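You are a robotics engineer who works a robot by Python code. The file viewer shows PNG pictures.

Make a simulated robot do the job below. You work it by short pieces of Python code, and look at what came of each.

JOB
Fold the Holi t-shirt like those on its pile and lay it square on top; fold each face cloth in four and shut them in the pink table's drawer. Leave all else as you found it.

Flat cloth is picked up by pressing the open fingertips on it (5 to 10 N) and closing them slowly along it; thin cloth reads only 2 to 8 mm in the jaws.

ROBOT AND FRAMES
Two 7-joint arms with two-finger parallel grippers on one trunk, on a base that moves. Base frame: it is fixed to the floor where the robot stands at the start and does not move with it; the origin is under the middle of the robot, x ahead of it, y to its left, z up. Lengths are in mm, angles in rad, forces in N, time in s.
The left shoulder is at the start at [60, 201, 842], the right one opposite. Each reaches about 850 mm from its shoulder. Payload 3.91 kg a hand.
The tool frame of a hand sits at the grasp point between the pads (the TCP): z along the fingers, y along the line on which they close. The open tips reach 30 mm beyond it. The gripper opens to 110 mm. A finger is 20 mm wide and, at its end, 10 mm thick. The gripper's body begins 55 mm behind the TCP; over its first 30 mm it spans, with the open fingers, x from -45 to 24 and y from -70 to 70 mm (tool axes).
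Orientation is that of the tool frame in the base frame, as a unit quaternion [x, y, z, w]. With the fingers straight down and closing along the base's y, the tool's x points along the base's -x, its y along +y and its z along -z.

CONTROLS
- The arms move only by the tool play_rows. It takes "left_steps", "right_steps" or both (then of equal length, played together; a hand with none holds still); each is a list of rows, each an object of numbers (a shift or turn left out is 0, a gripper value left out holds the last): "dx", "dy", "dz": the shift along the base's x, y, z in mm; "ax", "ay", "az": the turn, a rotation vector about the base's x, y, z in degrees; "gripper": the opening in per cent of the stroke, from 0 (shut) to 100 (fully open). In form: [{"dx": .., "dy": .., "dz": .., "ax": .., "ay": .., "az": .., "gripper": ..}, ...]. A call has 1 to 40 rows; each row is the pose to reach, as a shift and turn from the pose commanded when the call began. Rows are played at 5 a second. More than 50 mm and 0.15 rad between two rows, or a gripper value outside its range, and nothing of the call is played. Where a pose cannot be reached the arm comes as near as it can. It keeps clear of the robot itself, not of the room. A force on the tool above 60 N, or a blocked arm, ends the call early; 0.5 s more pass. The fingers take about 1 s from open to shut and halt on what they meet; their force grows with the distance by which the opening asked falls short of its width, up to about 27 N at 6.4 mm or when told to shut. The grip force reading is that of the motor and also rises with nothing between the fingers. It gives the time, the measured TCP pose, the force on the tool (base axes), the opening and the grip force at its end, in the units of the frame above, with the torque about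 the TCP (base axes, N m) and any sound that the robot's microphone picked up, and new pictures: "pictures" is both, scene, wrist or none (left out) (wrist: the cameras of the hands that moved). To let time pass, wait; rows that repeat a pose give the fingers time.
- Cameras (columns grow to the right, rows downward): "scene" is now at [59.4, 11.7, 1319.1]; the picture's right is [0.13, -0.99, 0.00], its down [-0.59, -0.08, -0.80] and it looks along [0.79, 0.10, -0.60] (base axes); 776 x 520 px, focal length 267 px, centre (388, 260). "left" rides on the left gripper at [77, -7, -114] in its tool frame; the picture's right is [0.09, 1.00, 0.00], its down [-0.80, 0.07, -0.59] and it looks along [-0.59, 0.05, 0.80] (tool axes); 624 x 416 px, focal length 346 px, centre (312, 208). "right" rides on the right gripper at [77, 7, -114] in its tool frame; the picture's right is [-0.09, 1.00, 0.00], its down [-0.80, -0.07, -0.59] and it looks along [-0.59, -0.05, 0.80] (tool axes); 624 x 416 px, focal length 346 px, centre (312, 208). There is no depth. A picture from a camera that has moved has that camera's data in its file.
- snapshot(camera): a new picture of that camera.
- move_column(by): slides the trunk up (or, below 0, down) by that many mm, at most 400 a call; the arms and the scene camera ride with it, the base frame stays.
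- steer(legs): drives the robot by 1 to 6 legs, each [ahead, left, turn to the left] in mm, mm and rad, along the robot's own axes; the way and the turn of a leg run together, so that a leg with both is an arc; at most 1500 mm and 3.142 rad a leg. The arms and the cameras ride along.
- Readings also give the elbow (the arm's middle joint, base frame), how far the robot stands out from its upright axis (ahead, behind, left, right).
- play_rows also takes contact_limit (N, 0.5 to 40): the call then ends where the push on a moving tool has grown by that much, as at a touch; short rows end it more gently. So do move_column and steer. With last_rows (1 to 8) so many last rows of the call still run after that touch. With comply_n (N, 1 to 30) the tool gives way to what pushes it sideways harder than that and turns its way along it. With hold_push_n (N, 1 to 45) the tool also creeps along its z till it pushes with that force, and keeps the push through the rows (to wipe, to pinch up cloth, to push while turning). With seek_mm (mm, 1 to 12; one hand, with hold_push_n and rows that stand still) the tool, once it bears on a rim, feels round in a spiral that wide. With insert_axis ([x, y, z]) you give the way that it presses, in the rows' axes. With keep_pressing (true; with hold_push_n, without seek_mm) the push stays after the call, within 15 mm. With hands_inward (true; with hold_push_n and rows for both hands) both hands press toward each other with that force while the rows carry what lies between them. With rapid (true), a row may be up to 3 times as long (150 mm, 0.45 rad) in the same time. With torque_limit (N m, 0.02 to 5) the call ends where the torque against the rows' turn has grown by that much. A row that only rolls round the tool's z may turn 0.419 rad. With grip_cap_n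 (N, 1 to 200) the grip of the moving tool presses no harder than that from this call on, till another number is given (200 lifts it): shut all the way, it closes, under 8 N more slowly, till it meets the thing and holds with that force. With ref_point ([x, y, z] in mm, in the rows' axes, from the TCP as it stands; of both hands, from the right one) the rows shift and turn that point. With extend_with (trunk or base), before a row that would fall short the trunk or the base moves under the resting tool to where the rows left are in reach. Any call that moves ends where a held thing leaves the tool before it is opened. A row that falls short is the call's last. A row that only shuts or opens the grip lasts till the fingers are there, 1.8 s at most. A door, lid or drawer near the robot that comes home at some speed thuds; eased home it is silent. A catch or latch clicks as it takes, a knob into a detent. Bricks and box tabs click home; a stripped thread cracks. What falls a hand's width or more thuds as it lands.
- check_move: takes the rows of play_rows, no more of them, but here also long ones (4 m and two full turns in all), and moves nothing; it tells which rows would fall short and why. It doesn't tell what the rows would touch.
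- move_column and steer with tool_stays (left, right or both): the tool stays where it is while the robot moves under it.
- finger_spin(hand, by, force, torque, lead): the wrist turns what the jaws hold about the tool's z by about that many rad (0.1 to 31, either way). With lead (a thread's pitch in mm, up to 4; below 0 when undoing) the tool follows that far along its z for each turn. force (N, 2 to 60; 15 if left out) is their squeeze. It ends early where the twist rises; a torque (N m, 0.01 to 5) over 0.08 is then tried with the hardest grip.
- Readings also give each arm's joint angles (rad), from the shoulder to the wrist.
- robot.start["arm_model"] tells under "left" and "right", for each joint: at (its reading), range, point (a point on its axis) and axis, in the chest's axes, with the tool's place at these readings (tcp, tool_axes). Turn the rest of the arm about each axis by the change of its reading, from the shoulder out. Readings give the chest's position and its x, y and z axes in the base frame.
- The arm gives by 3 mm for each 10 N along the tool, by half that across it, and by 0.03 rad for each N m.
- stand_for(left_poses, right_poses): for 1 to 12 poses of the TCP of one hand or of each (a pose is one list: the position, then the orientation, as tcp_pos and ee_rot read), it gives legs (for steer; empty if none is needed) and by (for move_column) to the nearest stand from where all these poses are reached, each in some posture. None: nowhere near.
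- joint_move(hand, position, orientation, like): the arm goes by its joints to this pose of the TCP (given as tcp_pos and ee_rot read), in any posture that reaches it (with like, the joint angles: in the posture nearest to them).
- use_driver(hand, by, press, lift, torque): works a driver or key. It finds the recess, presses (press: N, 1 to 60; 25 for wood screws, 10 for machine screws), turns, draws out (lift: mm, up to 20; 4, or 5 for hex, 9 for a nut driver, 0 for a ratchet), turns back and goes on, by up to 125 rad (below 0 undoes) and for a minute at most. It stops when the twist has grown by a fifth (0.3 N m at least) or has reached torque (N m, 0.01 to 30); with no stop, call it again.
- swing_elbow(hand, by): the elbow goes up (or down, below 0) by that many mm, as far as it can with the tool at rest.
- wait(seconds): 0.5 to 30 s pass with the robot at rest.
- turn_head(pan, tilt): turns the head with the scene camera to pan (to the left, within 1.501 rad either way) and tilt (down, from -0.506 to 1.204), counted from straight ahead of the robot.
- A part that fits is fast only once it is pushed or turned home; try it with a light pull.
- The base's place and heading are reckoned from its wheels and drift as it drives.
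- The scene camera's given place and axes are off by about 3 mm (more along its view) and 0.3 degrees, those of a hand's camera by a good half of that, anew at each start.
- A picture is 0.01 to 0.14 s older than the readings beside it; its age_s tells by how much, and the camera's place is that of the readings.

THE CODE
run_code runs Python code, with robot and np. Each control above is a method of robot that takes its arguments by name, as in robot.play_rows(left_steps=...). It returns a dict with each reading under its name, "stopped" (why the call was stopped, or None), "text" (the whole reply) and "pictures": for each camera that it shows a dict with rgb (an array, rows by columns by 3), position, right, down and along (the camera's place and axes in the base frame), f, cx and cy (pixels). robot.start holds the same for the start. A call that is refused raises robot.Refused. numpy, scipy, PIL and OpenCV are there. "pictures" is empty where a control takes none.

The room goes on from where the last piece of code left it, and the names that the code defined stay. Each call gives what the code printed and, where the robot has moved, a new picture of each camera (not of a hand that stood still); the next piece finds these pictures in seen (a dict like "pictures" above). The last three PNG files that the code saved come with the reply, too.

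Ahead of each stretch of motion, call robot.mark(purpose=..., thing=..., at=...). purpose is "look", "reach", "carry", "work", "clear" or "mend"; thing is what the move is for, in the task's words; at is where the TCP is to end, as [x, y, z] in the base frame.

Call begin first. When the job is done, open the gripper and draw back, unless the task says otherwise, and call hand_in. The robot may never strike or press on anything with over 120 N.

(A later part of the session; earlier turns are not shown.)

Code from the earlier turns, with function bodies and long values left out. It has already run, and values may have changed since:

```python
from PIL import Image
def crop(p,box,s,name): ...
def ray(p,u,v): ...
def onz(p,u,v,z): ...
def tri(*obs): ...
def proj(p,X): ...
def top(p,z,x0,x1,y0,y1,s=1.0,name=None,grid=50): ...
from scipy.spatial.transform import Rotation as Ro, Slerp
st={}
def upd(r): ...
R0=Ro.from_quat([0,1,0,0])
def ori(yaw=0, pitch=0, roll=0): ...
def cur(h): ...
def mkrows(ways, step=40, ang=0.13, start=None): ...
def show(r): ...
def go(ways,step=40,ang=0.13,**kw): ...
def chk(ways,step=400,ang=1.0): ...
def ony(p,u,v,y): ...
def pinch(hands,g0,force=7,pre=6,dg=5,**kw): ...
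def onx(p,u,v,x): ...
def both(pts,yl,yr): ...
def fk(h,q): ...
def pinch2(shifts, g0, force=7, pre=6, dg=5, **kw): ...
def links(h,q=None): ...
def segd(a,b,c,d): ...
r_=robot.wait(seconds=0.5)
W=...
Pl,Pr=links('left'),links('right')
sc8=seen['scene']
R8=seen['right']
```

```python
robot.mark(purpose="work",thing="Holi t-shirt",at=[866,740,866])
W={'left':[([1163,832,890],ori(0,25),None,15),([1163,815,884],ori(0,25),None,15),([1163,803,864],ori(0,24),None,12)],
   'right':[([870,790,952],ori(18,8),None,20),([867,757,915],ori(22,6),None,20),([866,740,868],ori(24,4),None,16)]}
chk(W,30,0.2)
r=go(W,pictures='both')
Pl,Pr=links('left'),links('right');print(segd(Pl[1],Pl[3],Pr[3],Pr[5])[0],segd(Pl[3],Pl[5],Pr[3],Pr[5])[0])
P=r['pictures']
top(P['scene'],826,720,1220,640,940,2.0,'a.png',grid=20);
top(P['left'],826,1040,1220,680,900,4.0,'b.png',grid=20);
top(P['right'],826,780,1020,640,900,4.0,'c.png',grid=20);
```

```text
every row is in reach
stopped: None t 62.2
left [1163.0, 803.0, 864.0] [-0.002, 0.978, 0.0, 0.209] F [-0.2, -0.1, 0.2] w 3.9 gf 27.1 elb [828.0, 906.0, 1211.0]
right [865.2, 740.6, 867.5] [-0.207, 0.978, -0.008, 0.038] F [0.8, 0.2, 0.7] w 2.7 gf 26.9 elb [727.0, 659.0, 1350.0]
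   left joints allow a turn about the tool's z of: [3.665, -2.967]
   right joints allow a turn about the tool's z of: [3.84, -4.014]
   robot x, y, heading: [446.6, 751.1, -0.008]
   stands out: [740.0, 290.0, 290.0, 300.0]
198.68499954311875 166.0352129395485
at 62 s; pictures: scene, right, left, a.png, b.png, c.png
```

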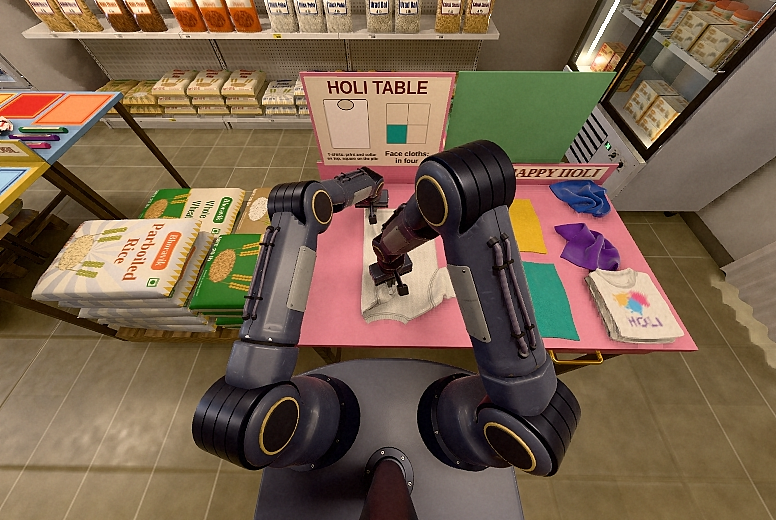

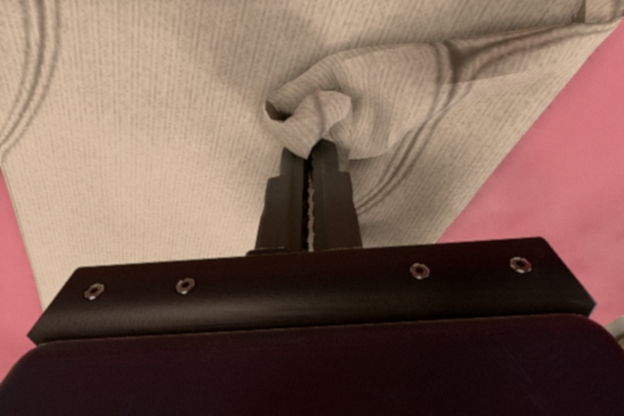

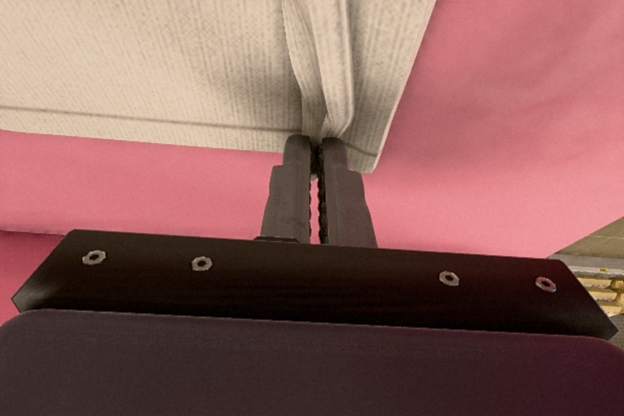

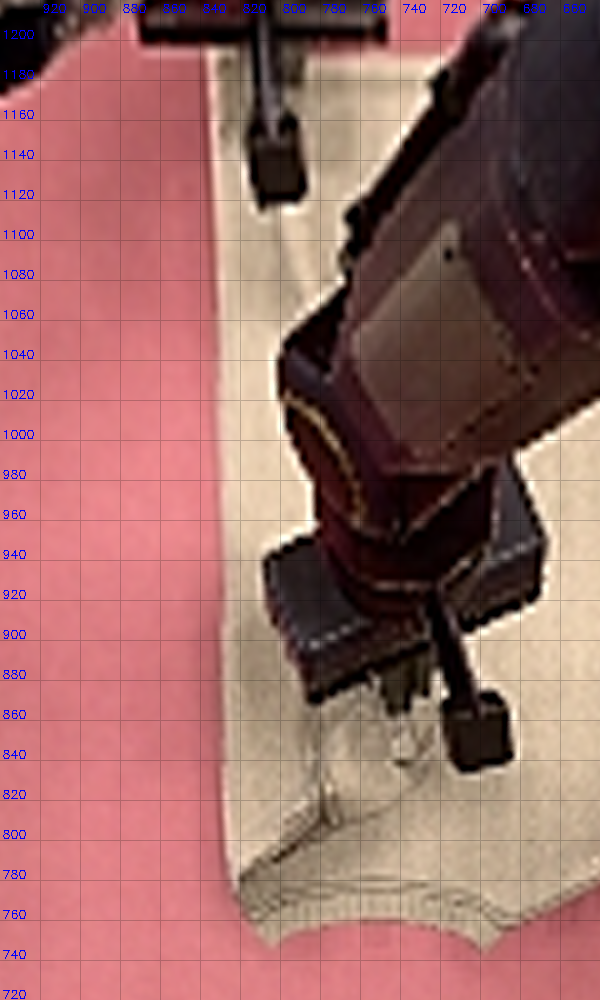

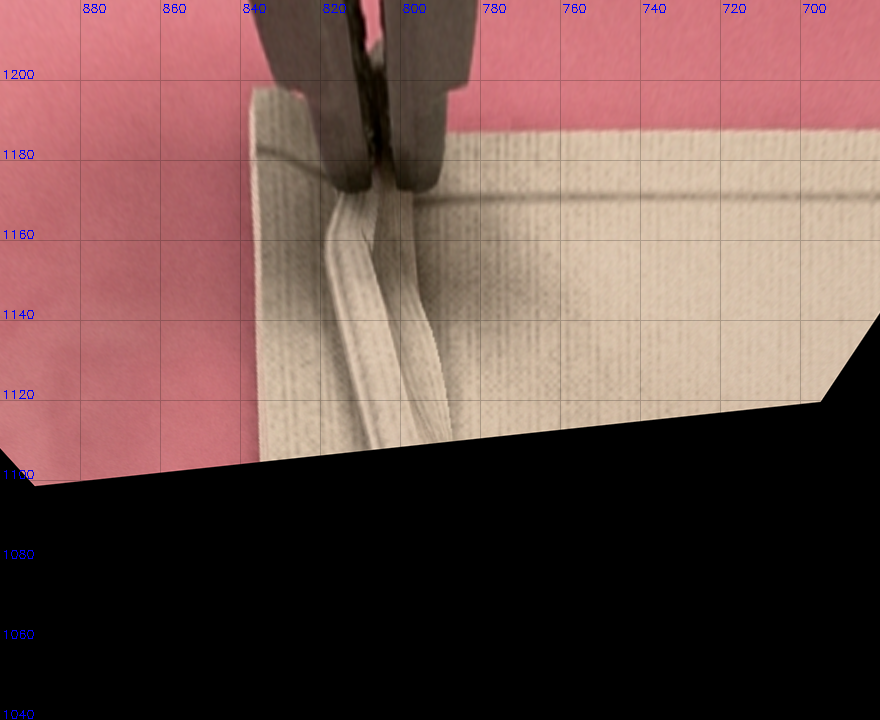

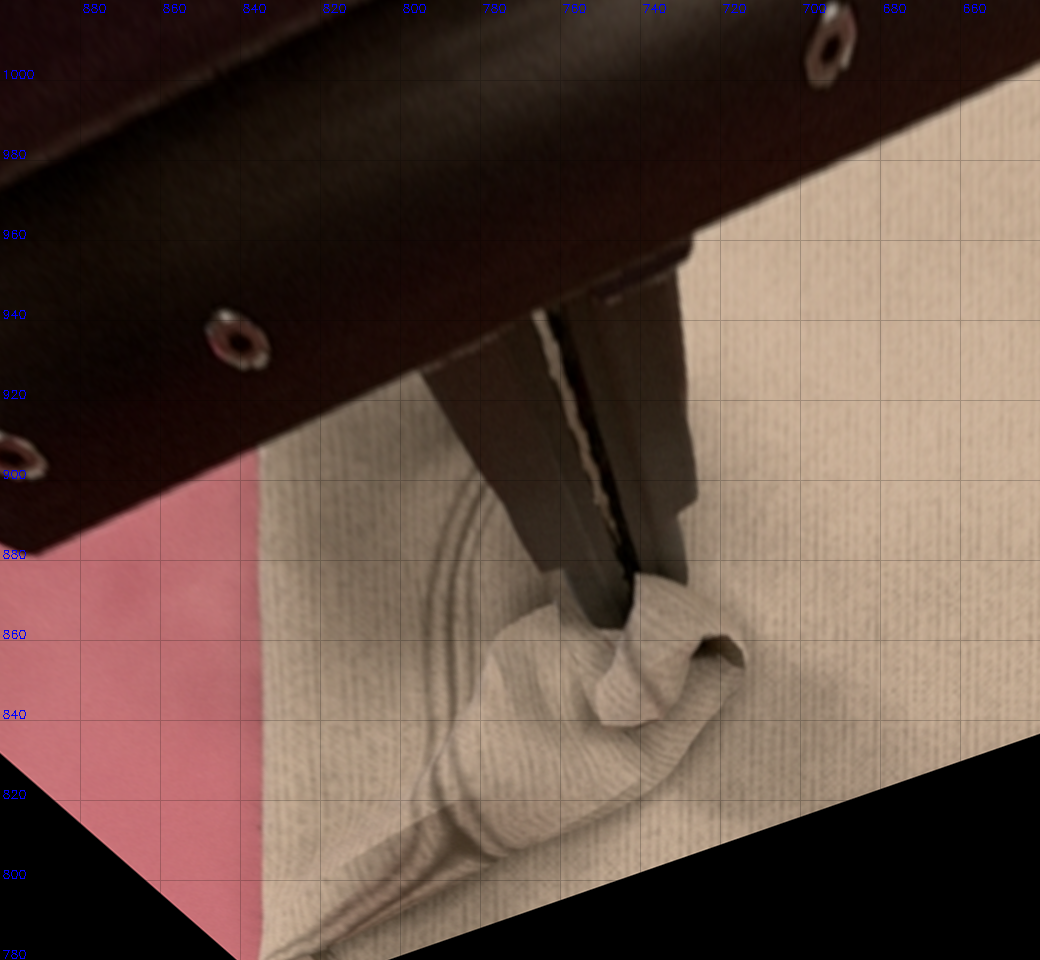

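```python
robot.mark(purpose="clear",thing="Holi t-shirt",at=[885,690,920])
W={'left':[([1162,803,862],ori(0,24),18,5),([1162,803,861],ori(0,24),31,5),([1162,803,860],ori(0,24),31,.6),([1158,735,860],ori(0,25),31,12),([1150,735,915],ori(0,25),31,28)],
   'right':[([866,740,865],ori(24,4),18,5),([866,740,863],ori(24,4),36,5),([866,740,862],ori(24,4),36,.6),([890,680,861],ori(24,4),36,12),([905,640,935],ori(15,8),32,28)]}
chk(W,30,0.2)
r=go(W,pictures='both')
P=r['pictures']
top(P['scene'],826,720,1220,480,940,2.0,'a.png',grid=20);
```

```text
every row is in reach
stopped: None t 65.6
left [1149.7, 734.9, 914.9] [0.002, 0.976, 0.001, 0.217] F [0.1, 0.1, -0.2] w 33.9 gf 0.0 elb [811.0, 866.0, 1238.0]
right [905.3, 639.5, 935.6] [-0.132, 0.989, -0.009, 0.066] F [-0.2, -0.1, 0.1] w 35.6 gf 0.0 elb [704.0, 574.0, 1393.0]
   left joints allow a turn about the tool's z of: [3.84, -2.793]
   right joints allow a turn about the tool's z of: [3.84, -3.84]
   robot x, y, heading: [446.6, 751.1, -0.008]
   stands out: [730.0, 290.0, 290.0, 300.0]
at 66 s; pictures: scene, right, left, a.png
```

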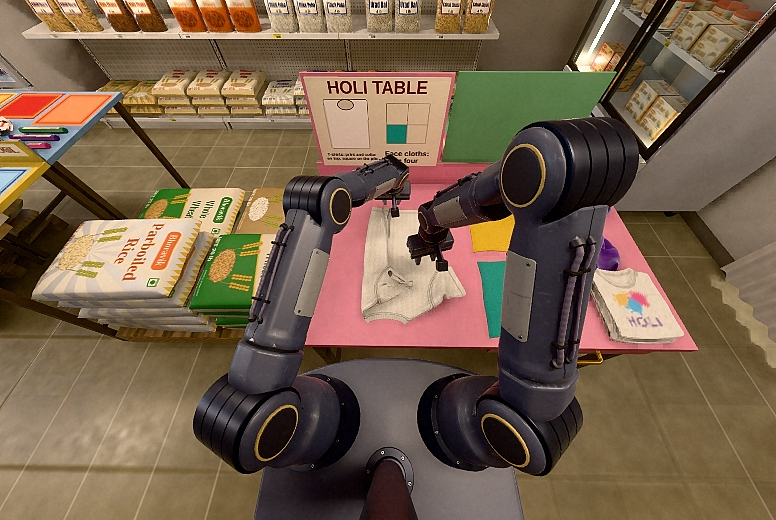

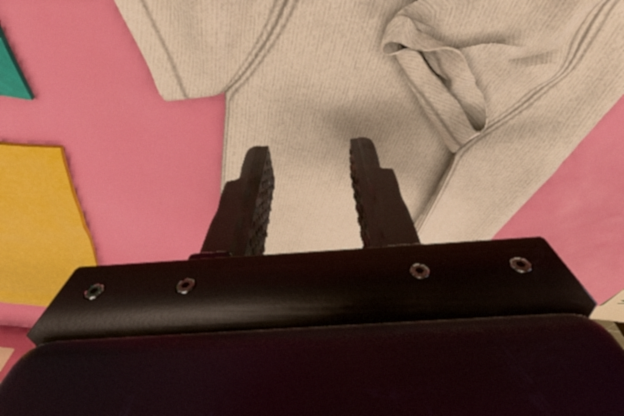

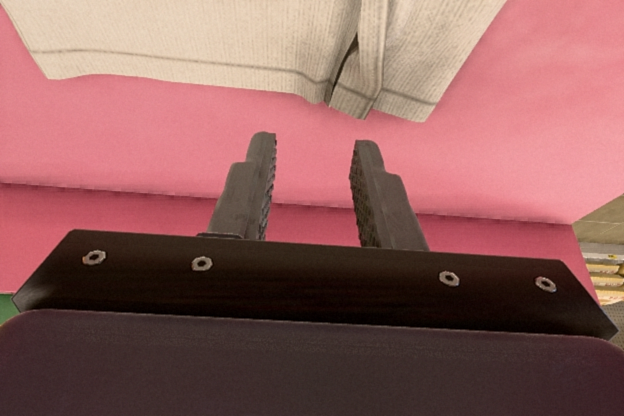

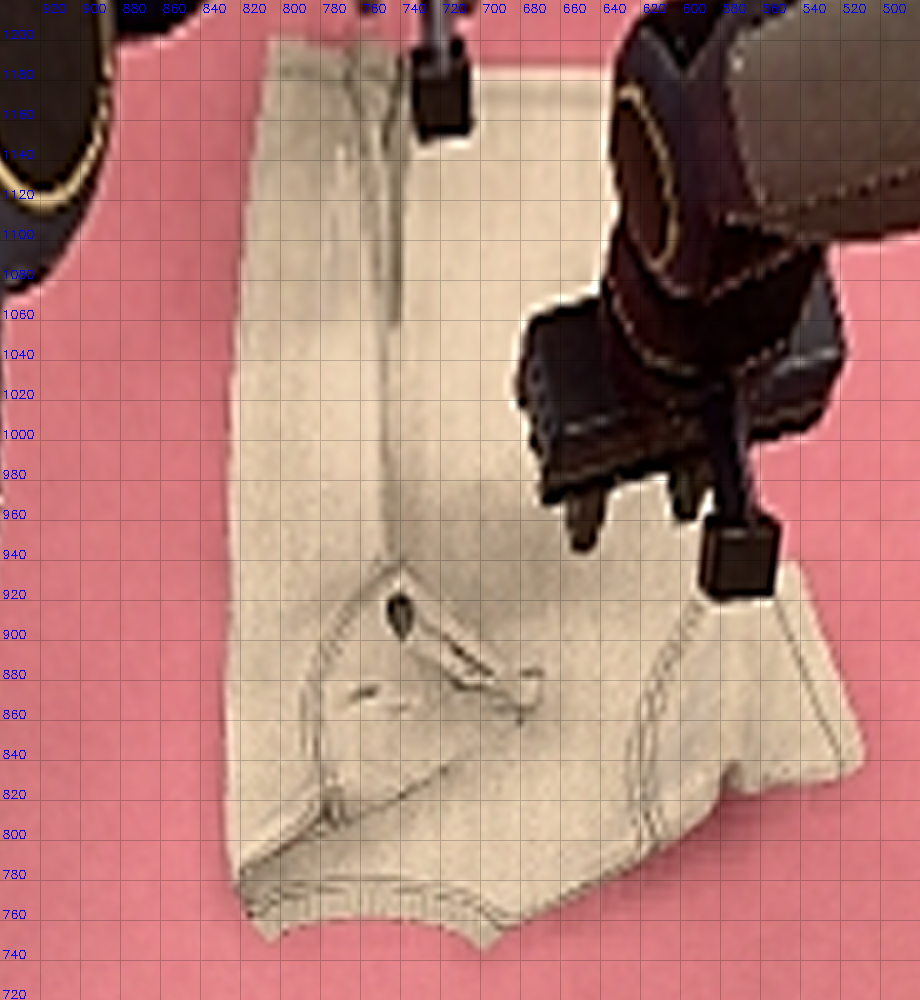

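```python
L9=P['left'];R9=P['right'];sc9=P['scene']
top(L9,826,1090,1230,560,860,4.0,'a.png',grid=20);
Image.fromarray(L9['rgb']).crop((260,0,520,150)).rotate(180).resize((1300,750),Image.LANCZOS).save('b.png')
Image.fromarray(R9['rgb']).crop((340,0,624,250)).rotate(180).resize((1136,1000),Image.LANCZOS).save('c.png')
```

```text
at 66 s; pictures: a.png, b.png, c.png
```

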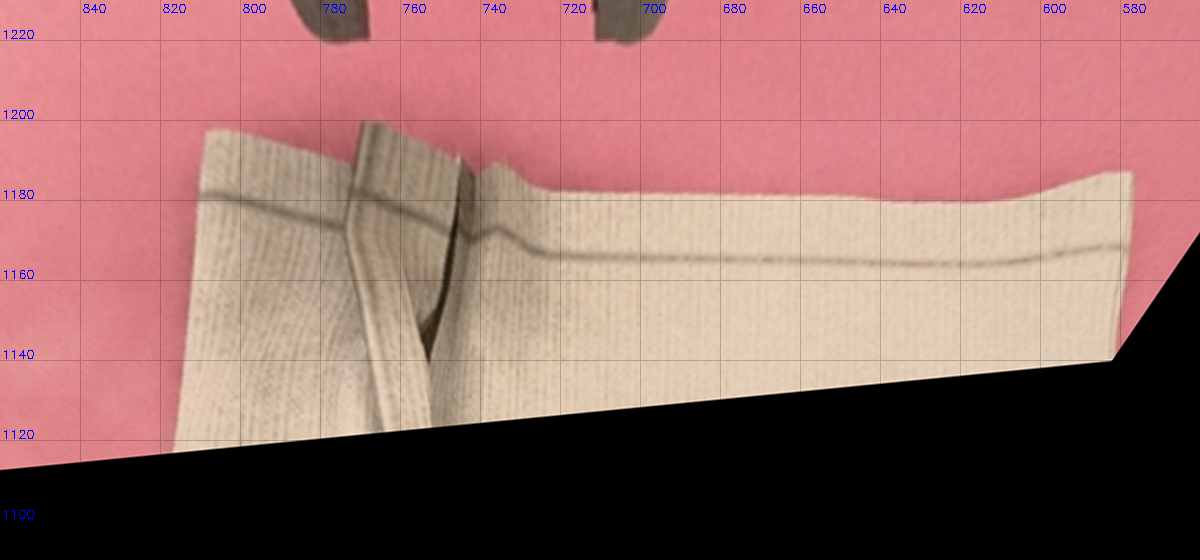

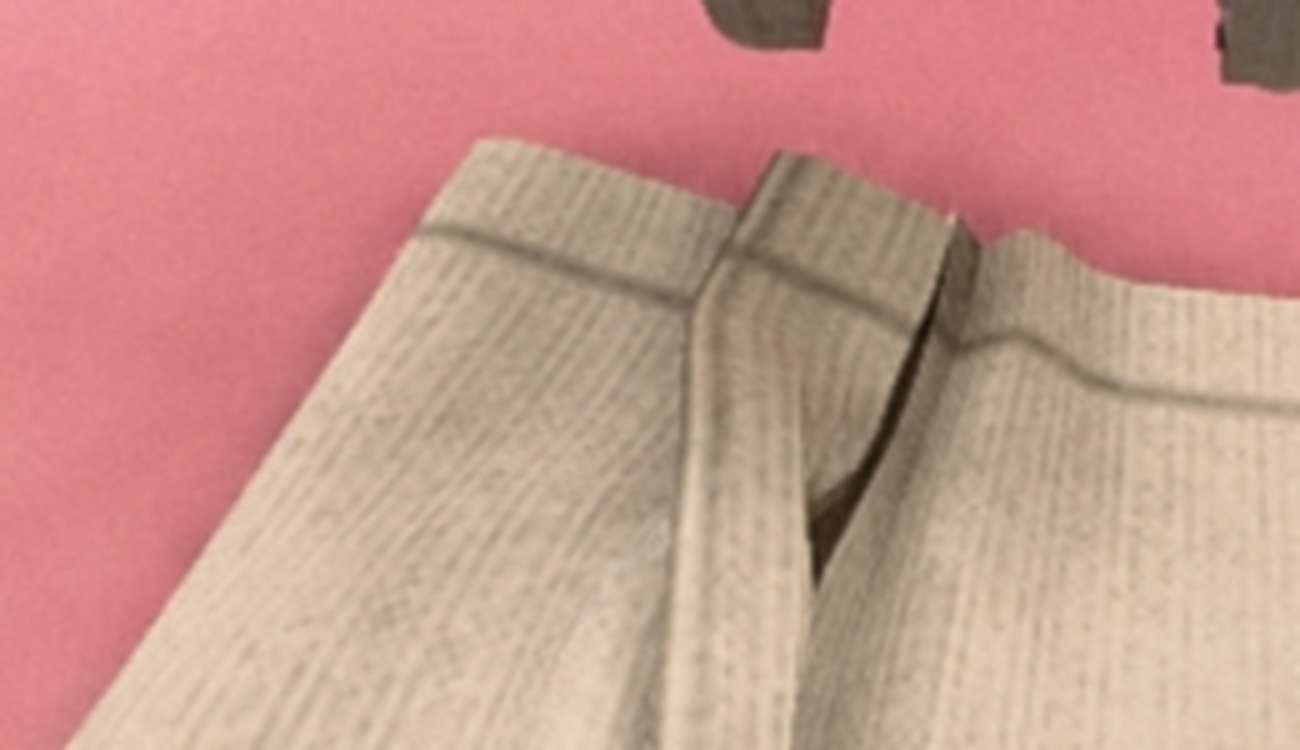

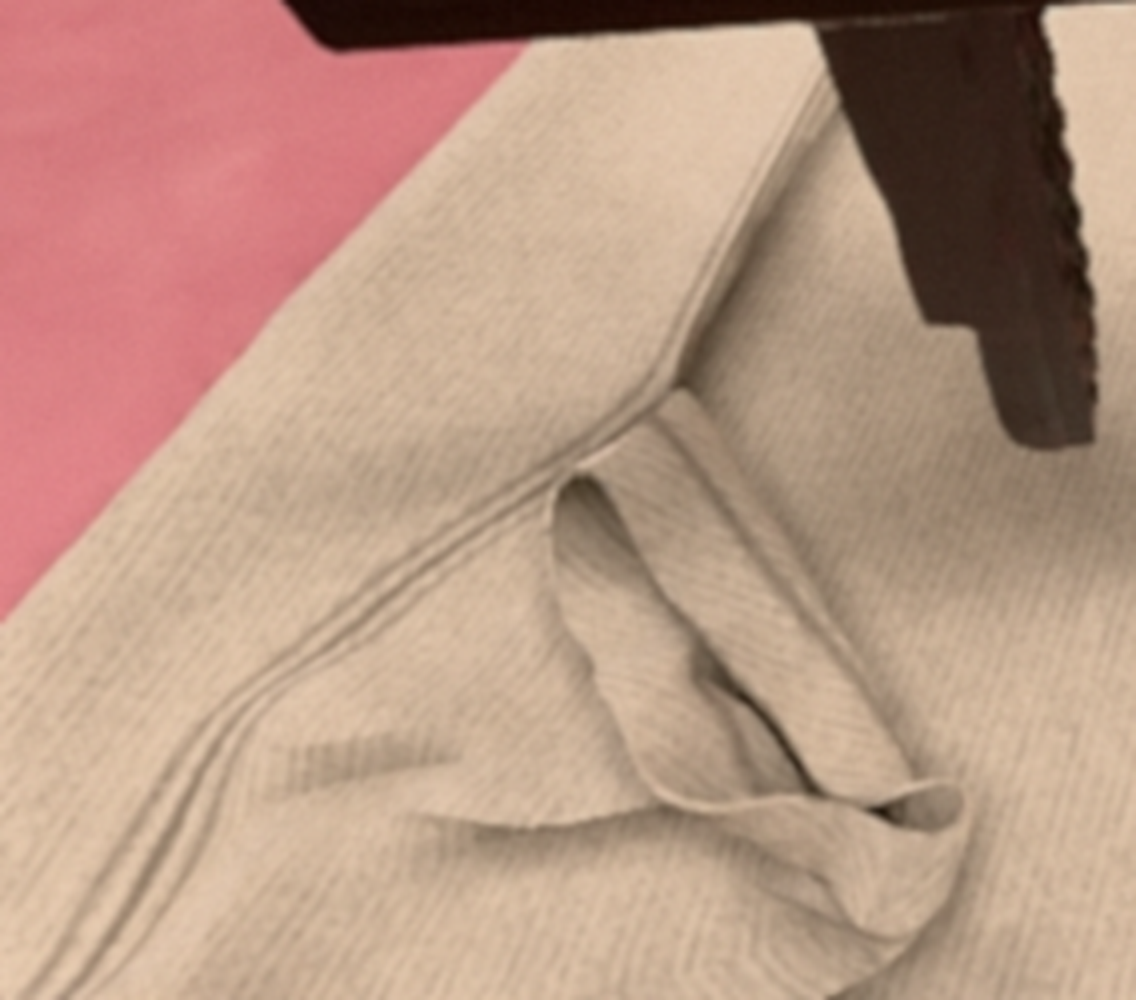

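```python
robot.mark(purpose="mend",thing="Holi t-shirt",at=[1158,797,862])
W={'left':[([1156,755,885],ori(0,25),0,10),([1158,757,861.5],ori(0,25),0,8),([1158,797,861.5],ori(0,25),0,8),([1140,790,920],ori(0,22),29,30)]}
r=go(W,pictures='both')
P=r['pictures']
top(P['scene'],826,720,1220,480,940,2.0,'a.png',grid=20);
top(P['left'],826,1090,1230,560,860,4.0,'b.png',grid=20);
```

```text
stopped: None t 69.7
left [1141.1, 790.6, 920.1] [0.002, 0.981, 0.0, 0.192] F [0.2, -0.1, -0.1] w 32.1 gf 0.0 elb [812.0, 909.0, 1258.0]
right [905.3, 639.4, 934.9] [-0.132, 0.989, -0.009, 0.066] F [0.0, -0.2, 0.0] w 35.6 gf 0.0 elb [705.0, 575.0, 1393.0]
   left joints allow a turn about the tool's z of: [3.84, -2.967]
   robot x, y, heading: [446.6, 751.1, -0.008]
   stands out: [720.0, 290.0, 290.0, 300.0]
at 70 s; pictures: scene, left, a.png, b.png
```

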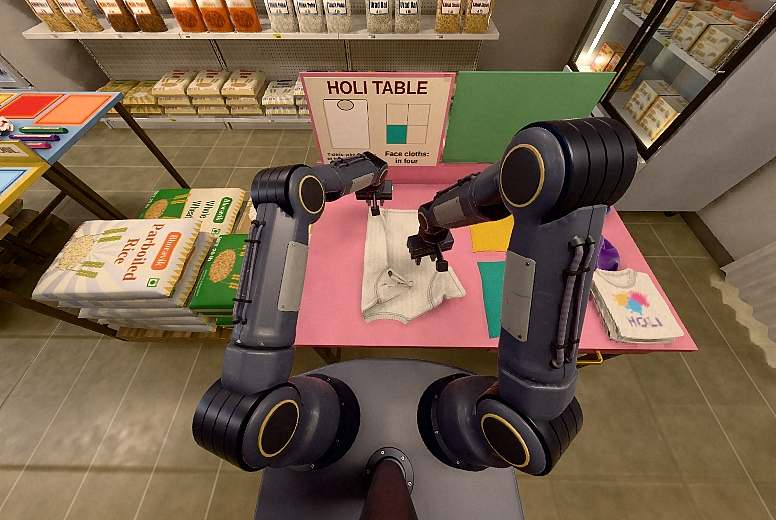

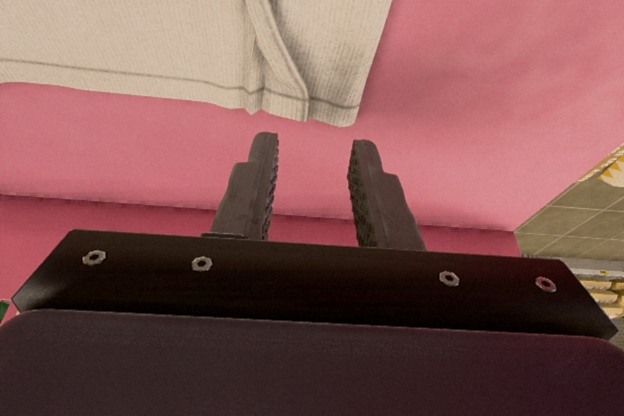

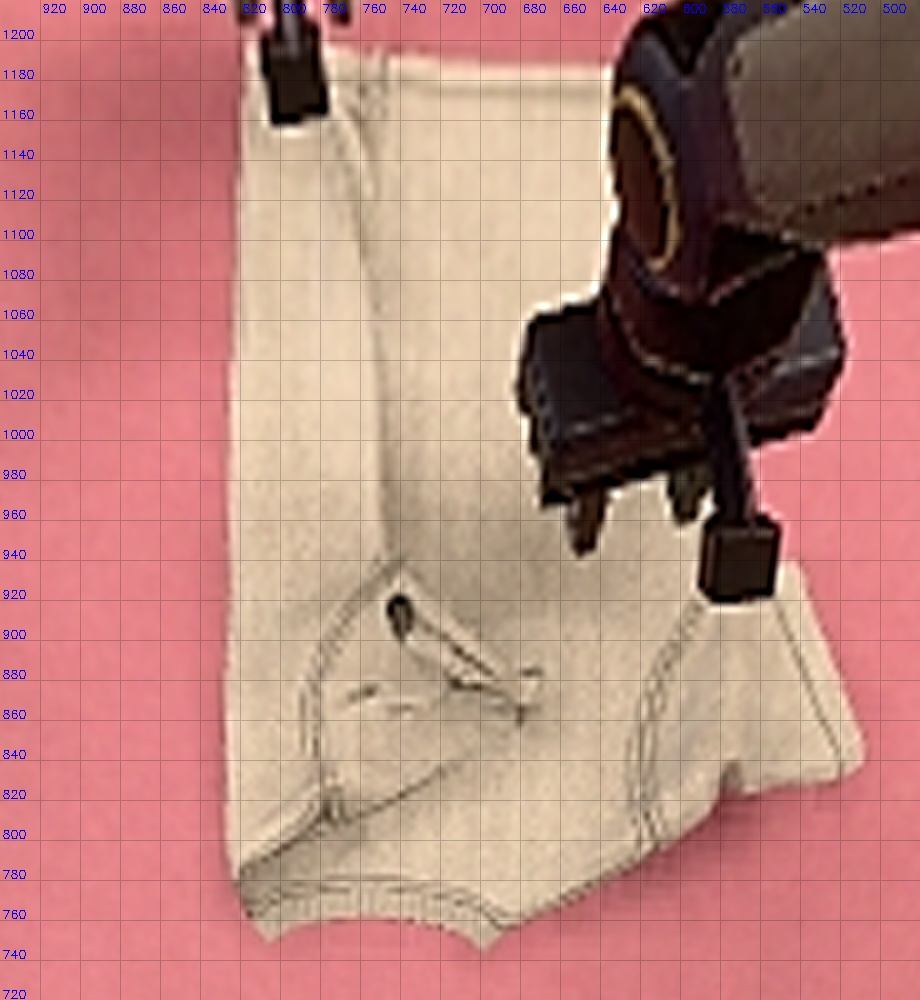

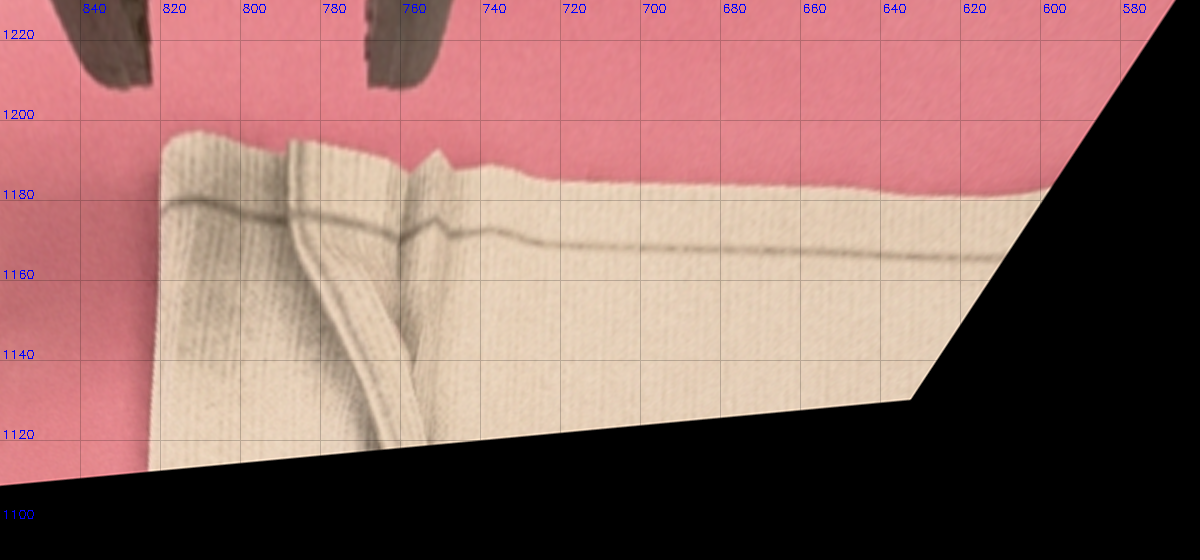

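```python
robot.mark(purpose="reach",thing="Holi t-shirt",at=[850,560,930])
r=upd(robot.steer(legs=[[0,-140,0.0]])); show(r)
W={'left':[([1000,700,950],ori(0,15),29),([850,570,935],ori(0,10),29)],
   'right':[([1030,520,945],ori(8,18),26),([1145,600,905],ori(0,25),26)]}
chk(W,50,0.4)
r=go(W,40,0.14,pictures='both')
def clear():
    Pl,Pr=links('left'),links('right')
    return [round(float(segd(Pl[a],Pl[b],Pr[c],Pr[d])[0])) for a,b in((1,3),(3,5),(5,7)) for c,d in((1,3),(3,5),(5,7))]
print(clear())
P=r['pictures']
top(P['left'],826,780,1000,470,700,4.5,'a.png',grid=20);
top(P['right'],824,1090,1230,520,800,4.0,'b.png',grid=20);
```

```text
stopped: None t 71.4
left [1140.8, 650.1, 920.1] [0.002, 0.981, 0.0, 0.192] F [0.2, -0.2, -0.1] w 32.1 gf 0.1 elb [812.0, 769.0, 1257.0]
right [905.0, 499.0, 934.8] [-0.132, 0.989, -0.009, 0.066] F [0.0, -0.2, 0.3] w 35.6 gf 0.1 elb [704.0, 435.0, 1393.0]
   robot x, y, heading: [445.5, 610.1, 0.001]
   stands out: [720.0, 290.0, 290.0, 300.0]
every row is in reach
stopped: None t 74.3
left [849.7, 570.8, 935.3] [-0.001, 0.996, 0.001, 0.089] F [0.1, 0.0, 0.0] w 32.1 gf 0.2 elb [726.0, 758.0, 1373.0]
right [1144.3, 600.7, 904.5] [0.002, 0.977, 0.0, 0.215] F [-0.2, -0.3, 0.1] w 28.6 gf 0.0 elb [797.0, 521.0, 1247.0]
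   left joints allow a turn about the tool's z of: [4.538, 0.0]
   right joints allow a turn about the tool's z of: [0.0, -3.84]
   robot x, y, heading: [445.4, 610.0, 0.001]
   stands out: [720.0, 290.0, 300.0, 300.0]
[277, 277, 460, 107, 89, 251, 120, 92, 235]
at 74 s; pictures: scene, right, left, a.png, b.png
```

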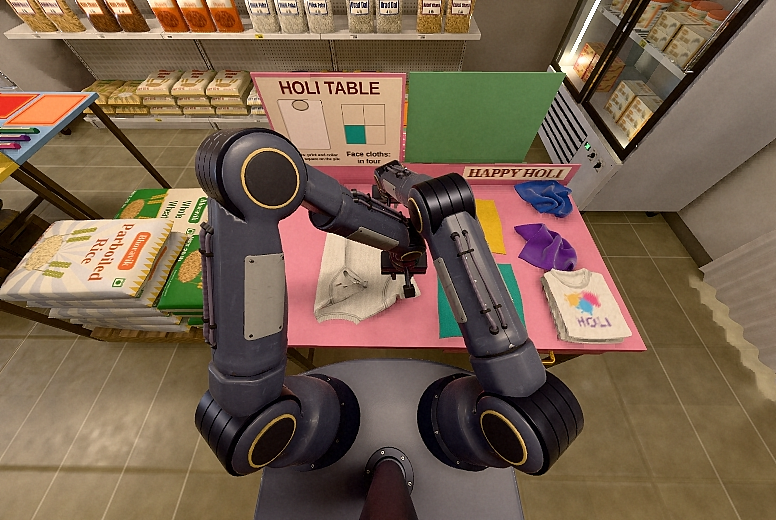

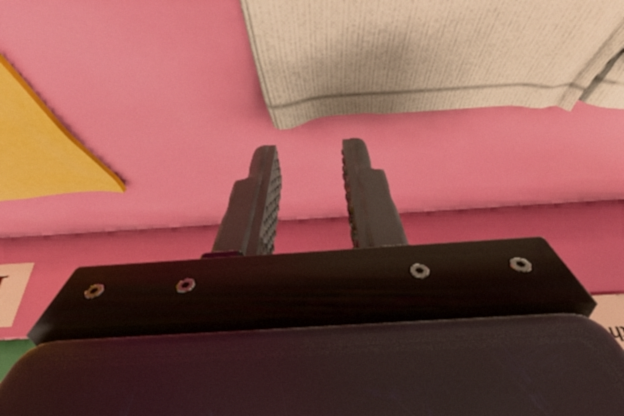

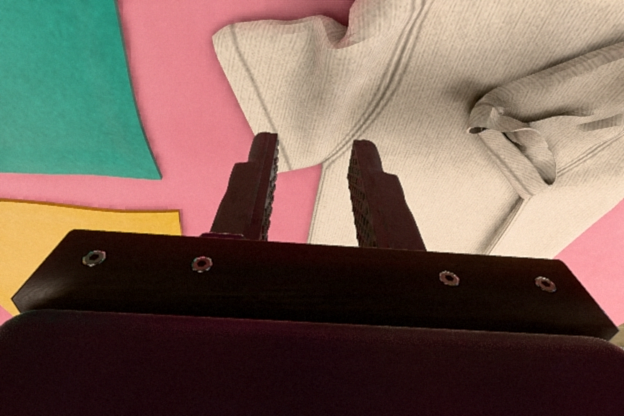

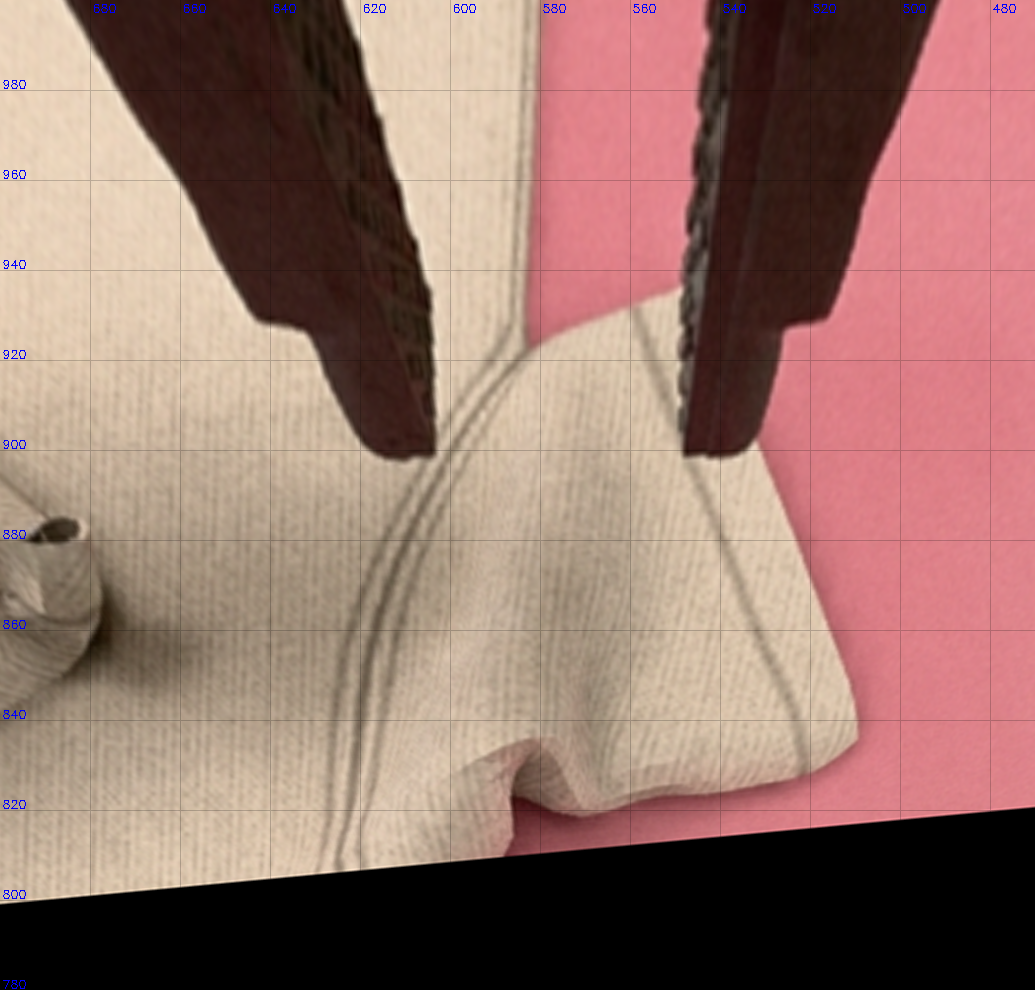

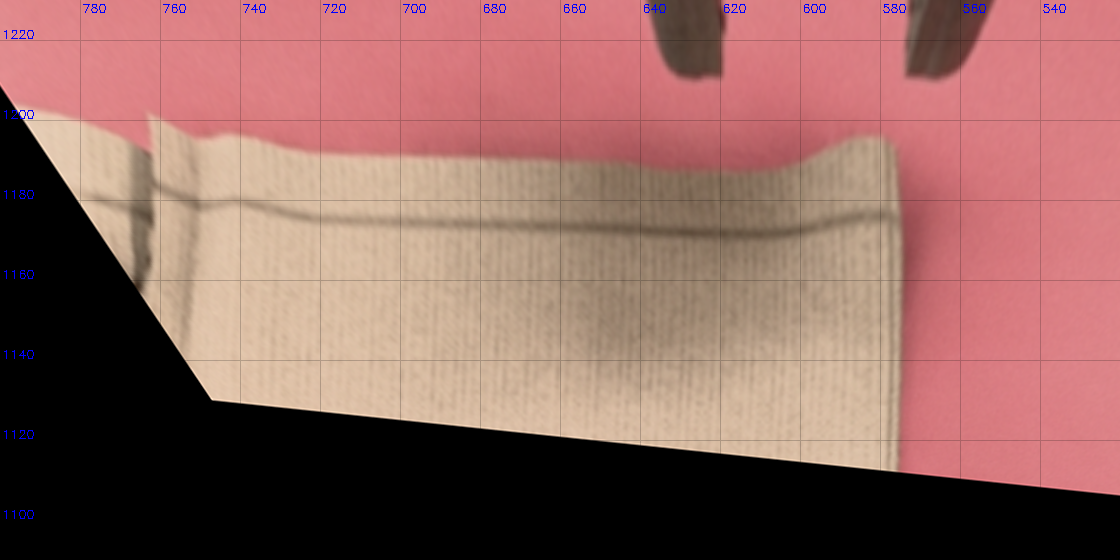

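```python
def ori2(yaw=0,pitch=0,roll=0):
    # pitch about the closing line, roll about the finger's width, then yaw
    return Ro.from_euler('z',yaw,degrees=True)*Ro.from_euler('y',-pitch,degrees=True)*Ro.from_euler('x',roll,degrees=True)*R0
robot.mark(purpose="reach",thing="Holi t-shirt",at=[857,535,857])
W={'left':[([854,548,885],ori2(12,16),24),([857,534,857],ori2(19,18),24,12)],
   'right':[([1155,596,880],ori2(0,26),24),([1162,594,857],ori2(0,26),24,12)]}
chk(W,20,0.4)
r=go(W,25,pictures='both'); print(clear())
```

```text
every row is in reach
stopped: None t 76.8
left [856.9, 534.1, 857.0] [-0.161, 0.975, 0.025, 0.15] F [0.1, -0.1, -0.2] w 26.0 gf 0.1 elb [805.0, 745.0, 1263.0]
right [1162.8, 593.9, 857.4] [-0.003, 0.974, 0.001, 0.227] F [-0.2, -0.3, 0.1] w 25.6 gf 0.1 elb [812.0, 518.0, 1203.0]
   left joints allow a turn about the tool's z of: [5.061, -0.698]
   right joints allow a turn about the tool's z of: [0.0, -3.84]
   robot x, y, heading: [445.4, 610.0, 0.001]
   stands out: [740.0, 290.0, 290.0, 290.0]
[235, 234, 376, 108, 98, 279, 141, 137, 268]
at 77 s; pictures: scene, right, left
```

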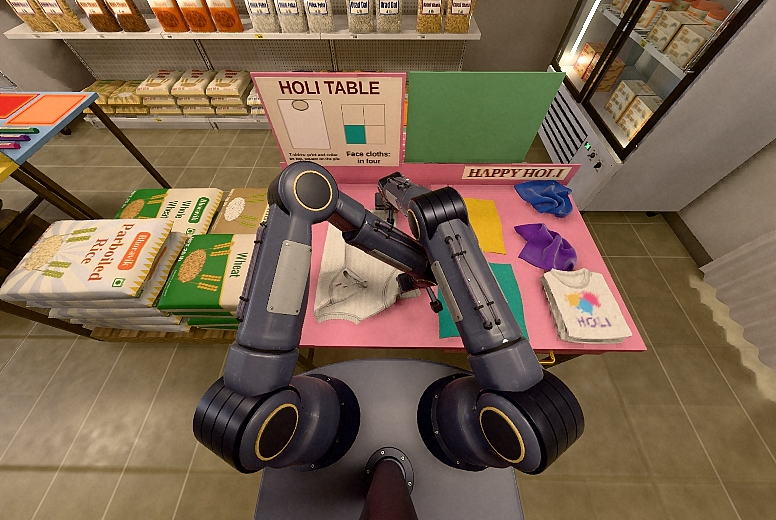

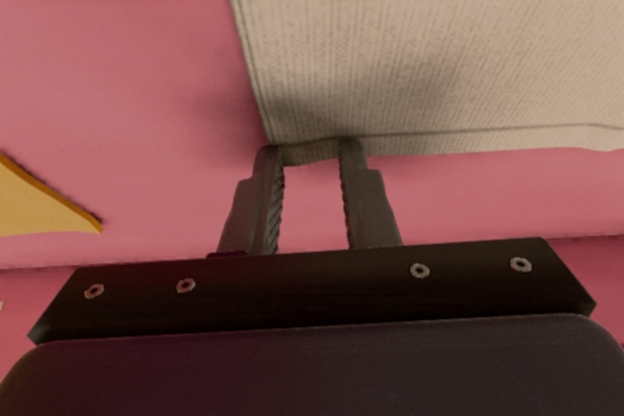

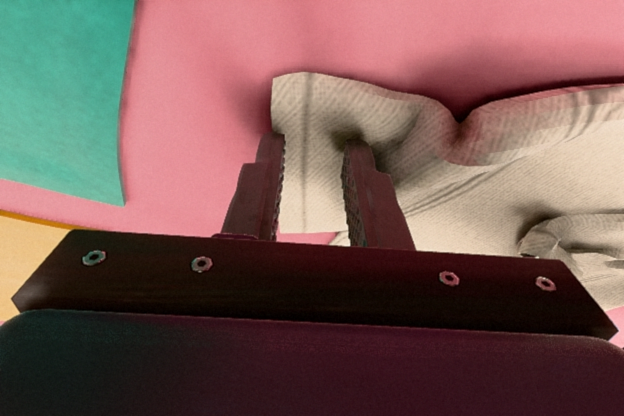

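```python
robot.mark(purpose="reach",thing="Holi t-shirt",at=[857,534,857])
r=upd(robot.swing_elbow(hand='left',by=-50)); show(r); c=clear(); print(c)
if min(c)>112:
    robot.mark(purpose="work",thing="Holi t-shirt",at=[857,534,853])
    r=pinch2({'left':(0,0),'right':(0,8)},24,pre=7,pictures='both'); print(clear())
```

```text
stopped: None t 77.6
left [857.0, 533.9, 856.8] [-0.161, 0.975, 0.025, 0.15] F [0.2, 0.0, -0.1] w 26.0 gf 0.0 elb [827.0, 777.0, 1218.0]
right [1162.9, 593.9, 857.1] [-0.003, 0.974, 0.001, 0.227] F [-0.1, -0.4, 0.2] w 25.6 gf 0.2 elb [812.0, 518.0, 1203.0]
   robot x, y, heading: [445.4, 610.0, 0.001]
   stands out: [740.0, 290.0, 290.0, 290.0]
[260, 251, 351, 124, 108, 271, 141, 138, 269]
at 78 s; pictures: scene
```

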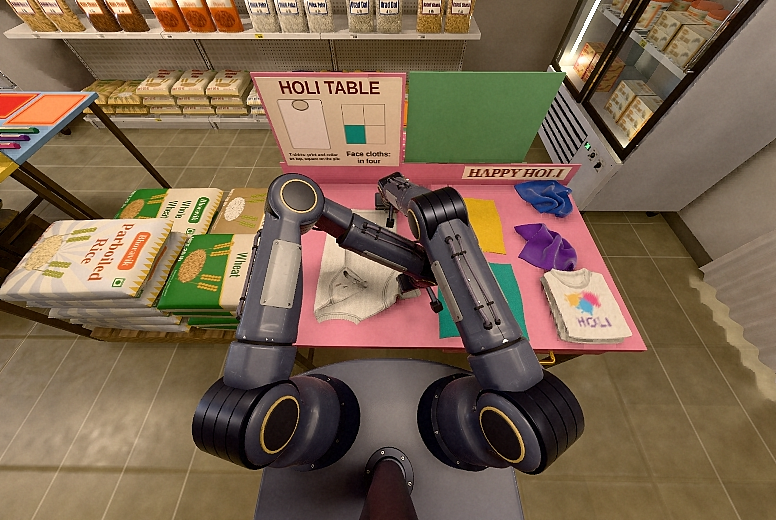

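```python
robot.mark(purpose="work",thing="Holi t-shirt",at=[857,534,853])
r=pinch2({'left':(0,0),'right':(0,4)},24,pre=8,pictures='both'); print(clear())
```

```text
stopped: None t 83.0
left [858.8, 533.7, 853.5] [-0.161, 0.975, 0.025, 0.153] F [-2.1, 1.4, 9.4] w 2.2 gf 27.0 elb [827.0, 775.0, 1217.0]
right [1167.6, 597.4, 853.2] [-0.002, 0.973, 0.001, 0.23] F [-0.2, -1.2, 5.8] w 3.6 gf 27.4 elb [814.0, 519.0, 1193.0]
   left joints allow a turn about the tool's z of: [5.061, -0.873]
   right joints allow a turn about the tool's z of: [0.698, -3.665]
   robot x, y, heading: [445.4, 610.0, 0.001]
   stands out: [750.0, 290.0, 290.0, 290.0]
[257, 250, 353, 118, 103, 275, 137, 134, 271]
at 83 s; pictures: scene, right, left
```

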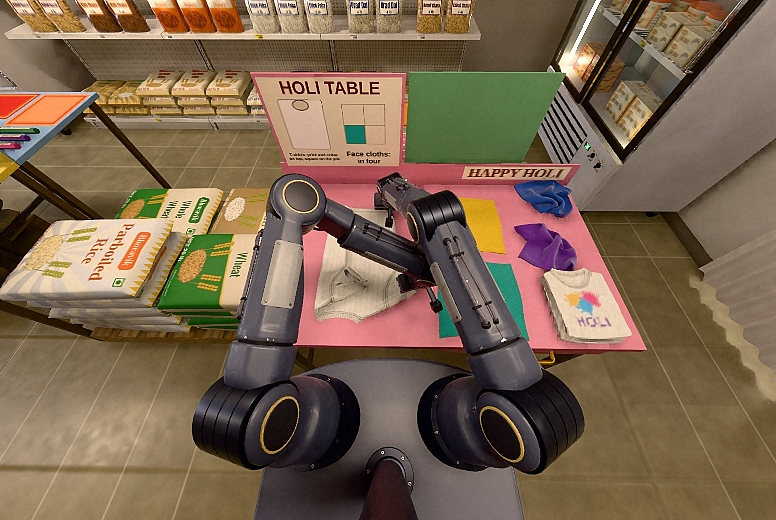

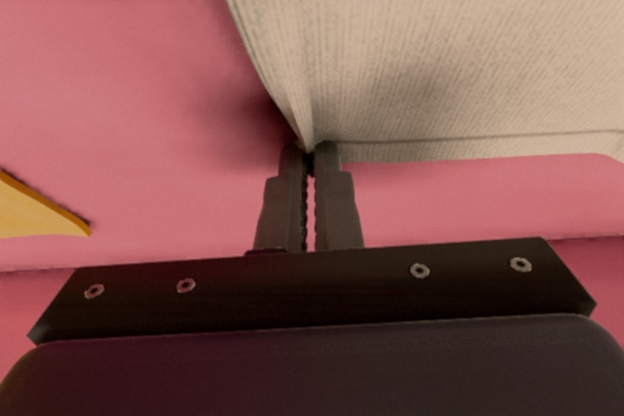

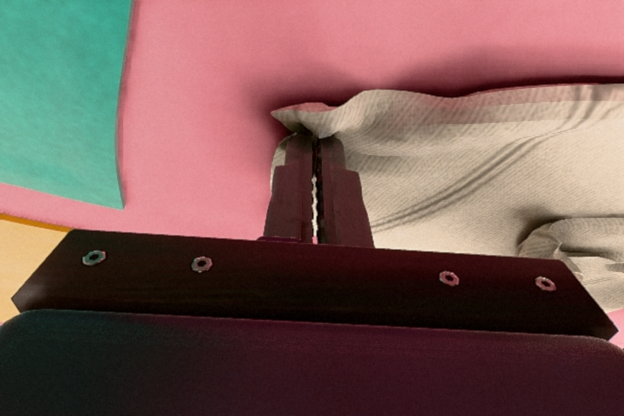

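```python
robot.mark(purpose="work",thing="Holi t-shirt",at=[858,770,882])
W={'left':[([859,562,866],ori2(17,16),None,12),([860,620,912],ori2(8,12),None,20),([860,672,958],ori2(-2,10),None,20),([860,720,952],ori2(-12,8),None,18),([859,755,917],ori2(-20,6),None,18),([858,768,882],ori2(-24,5),None,14)],
   'right':[([1166,598,858],ori2(0,27),None,12),([1165,608,871],ori2(0,28),None,15),([1165,632,894],ori2(0,28),None,15),([1165,662,902],ori2(0,29),None,15),([1165,688,886],ori2(0,30),None,15),([1165,702,864],ori2(0,30),None,12)]}
chk(W,30,0.2)
r=go(W,pictures='both'); print(clear())
P=r['pictures']
top(P['scene'],826,720,1220,560,940,2.0,'a.png',grid=20);
top(P['right'],828,1040,1220,600,860,4.0,'b.png',grid=20);
top(P['left'],828,760,1020,600,880,3.5,'c.png',grid=20);
```

```text
every row is in reach
stopped: None t 88.5
left [858.7, 769.3, 878.9] [0.206, 0.978, -0.01, 0.042] F [0.1, 0.0, -0.2] w 2.1 gf 27.1 elb [737.0, 1020.0, 1249.0]
right [1164.6, 702.9, 860.0] [0.001, 0.967, -0.003, 0.255] F [-0.6, -0.1, 1.3] w 3.6 gf 26.9 elb [796.0, 575.0, 1145.0]
   left joints allow a turn about the tool's z of: [3.665, -2.269]
   right joints allow a turn about the tool's z of: [2.443, -3.665]
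   robot x, y, heading: [445.4, 610.0, 0.001]
   stands out: [740.0, 290.0, 490.0, 300.0]
[349, 370, 496, 214, 162, 237, 214, 162, 227]
at 89 s; pictures: scene, right, left, a.png, b.png, c.png
```

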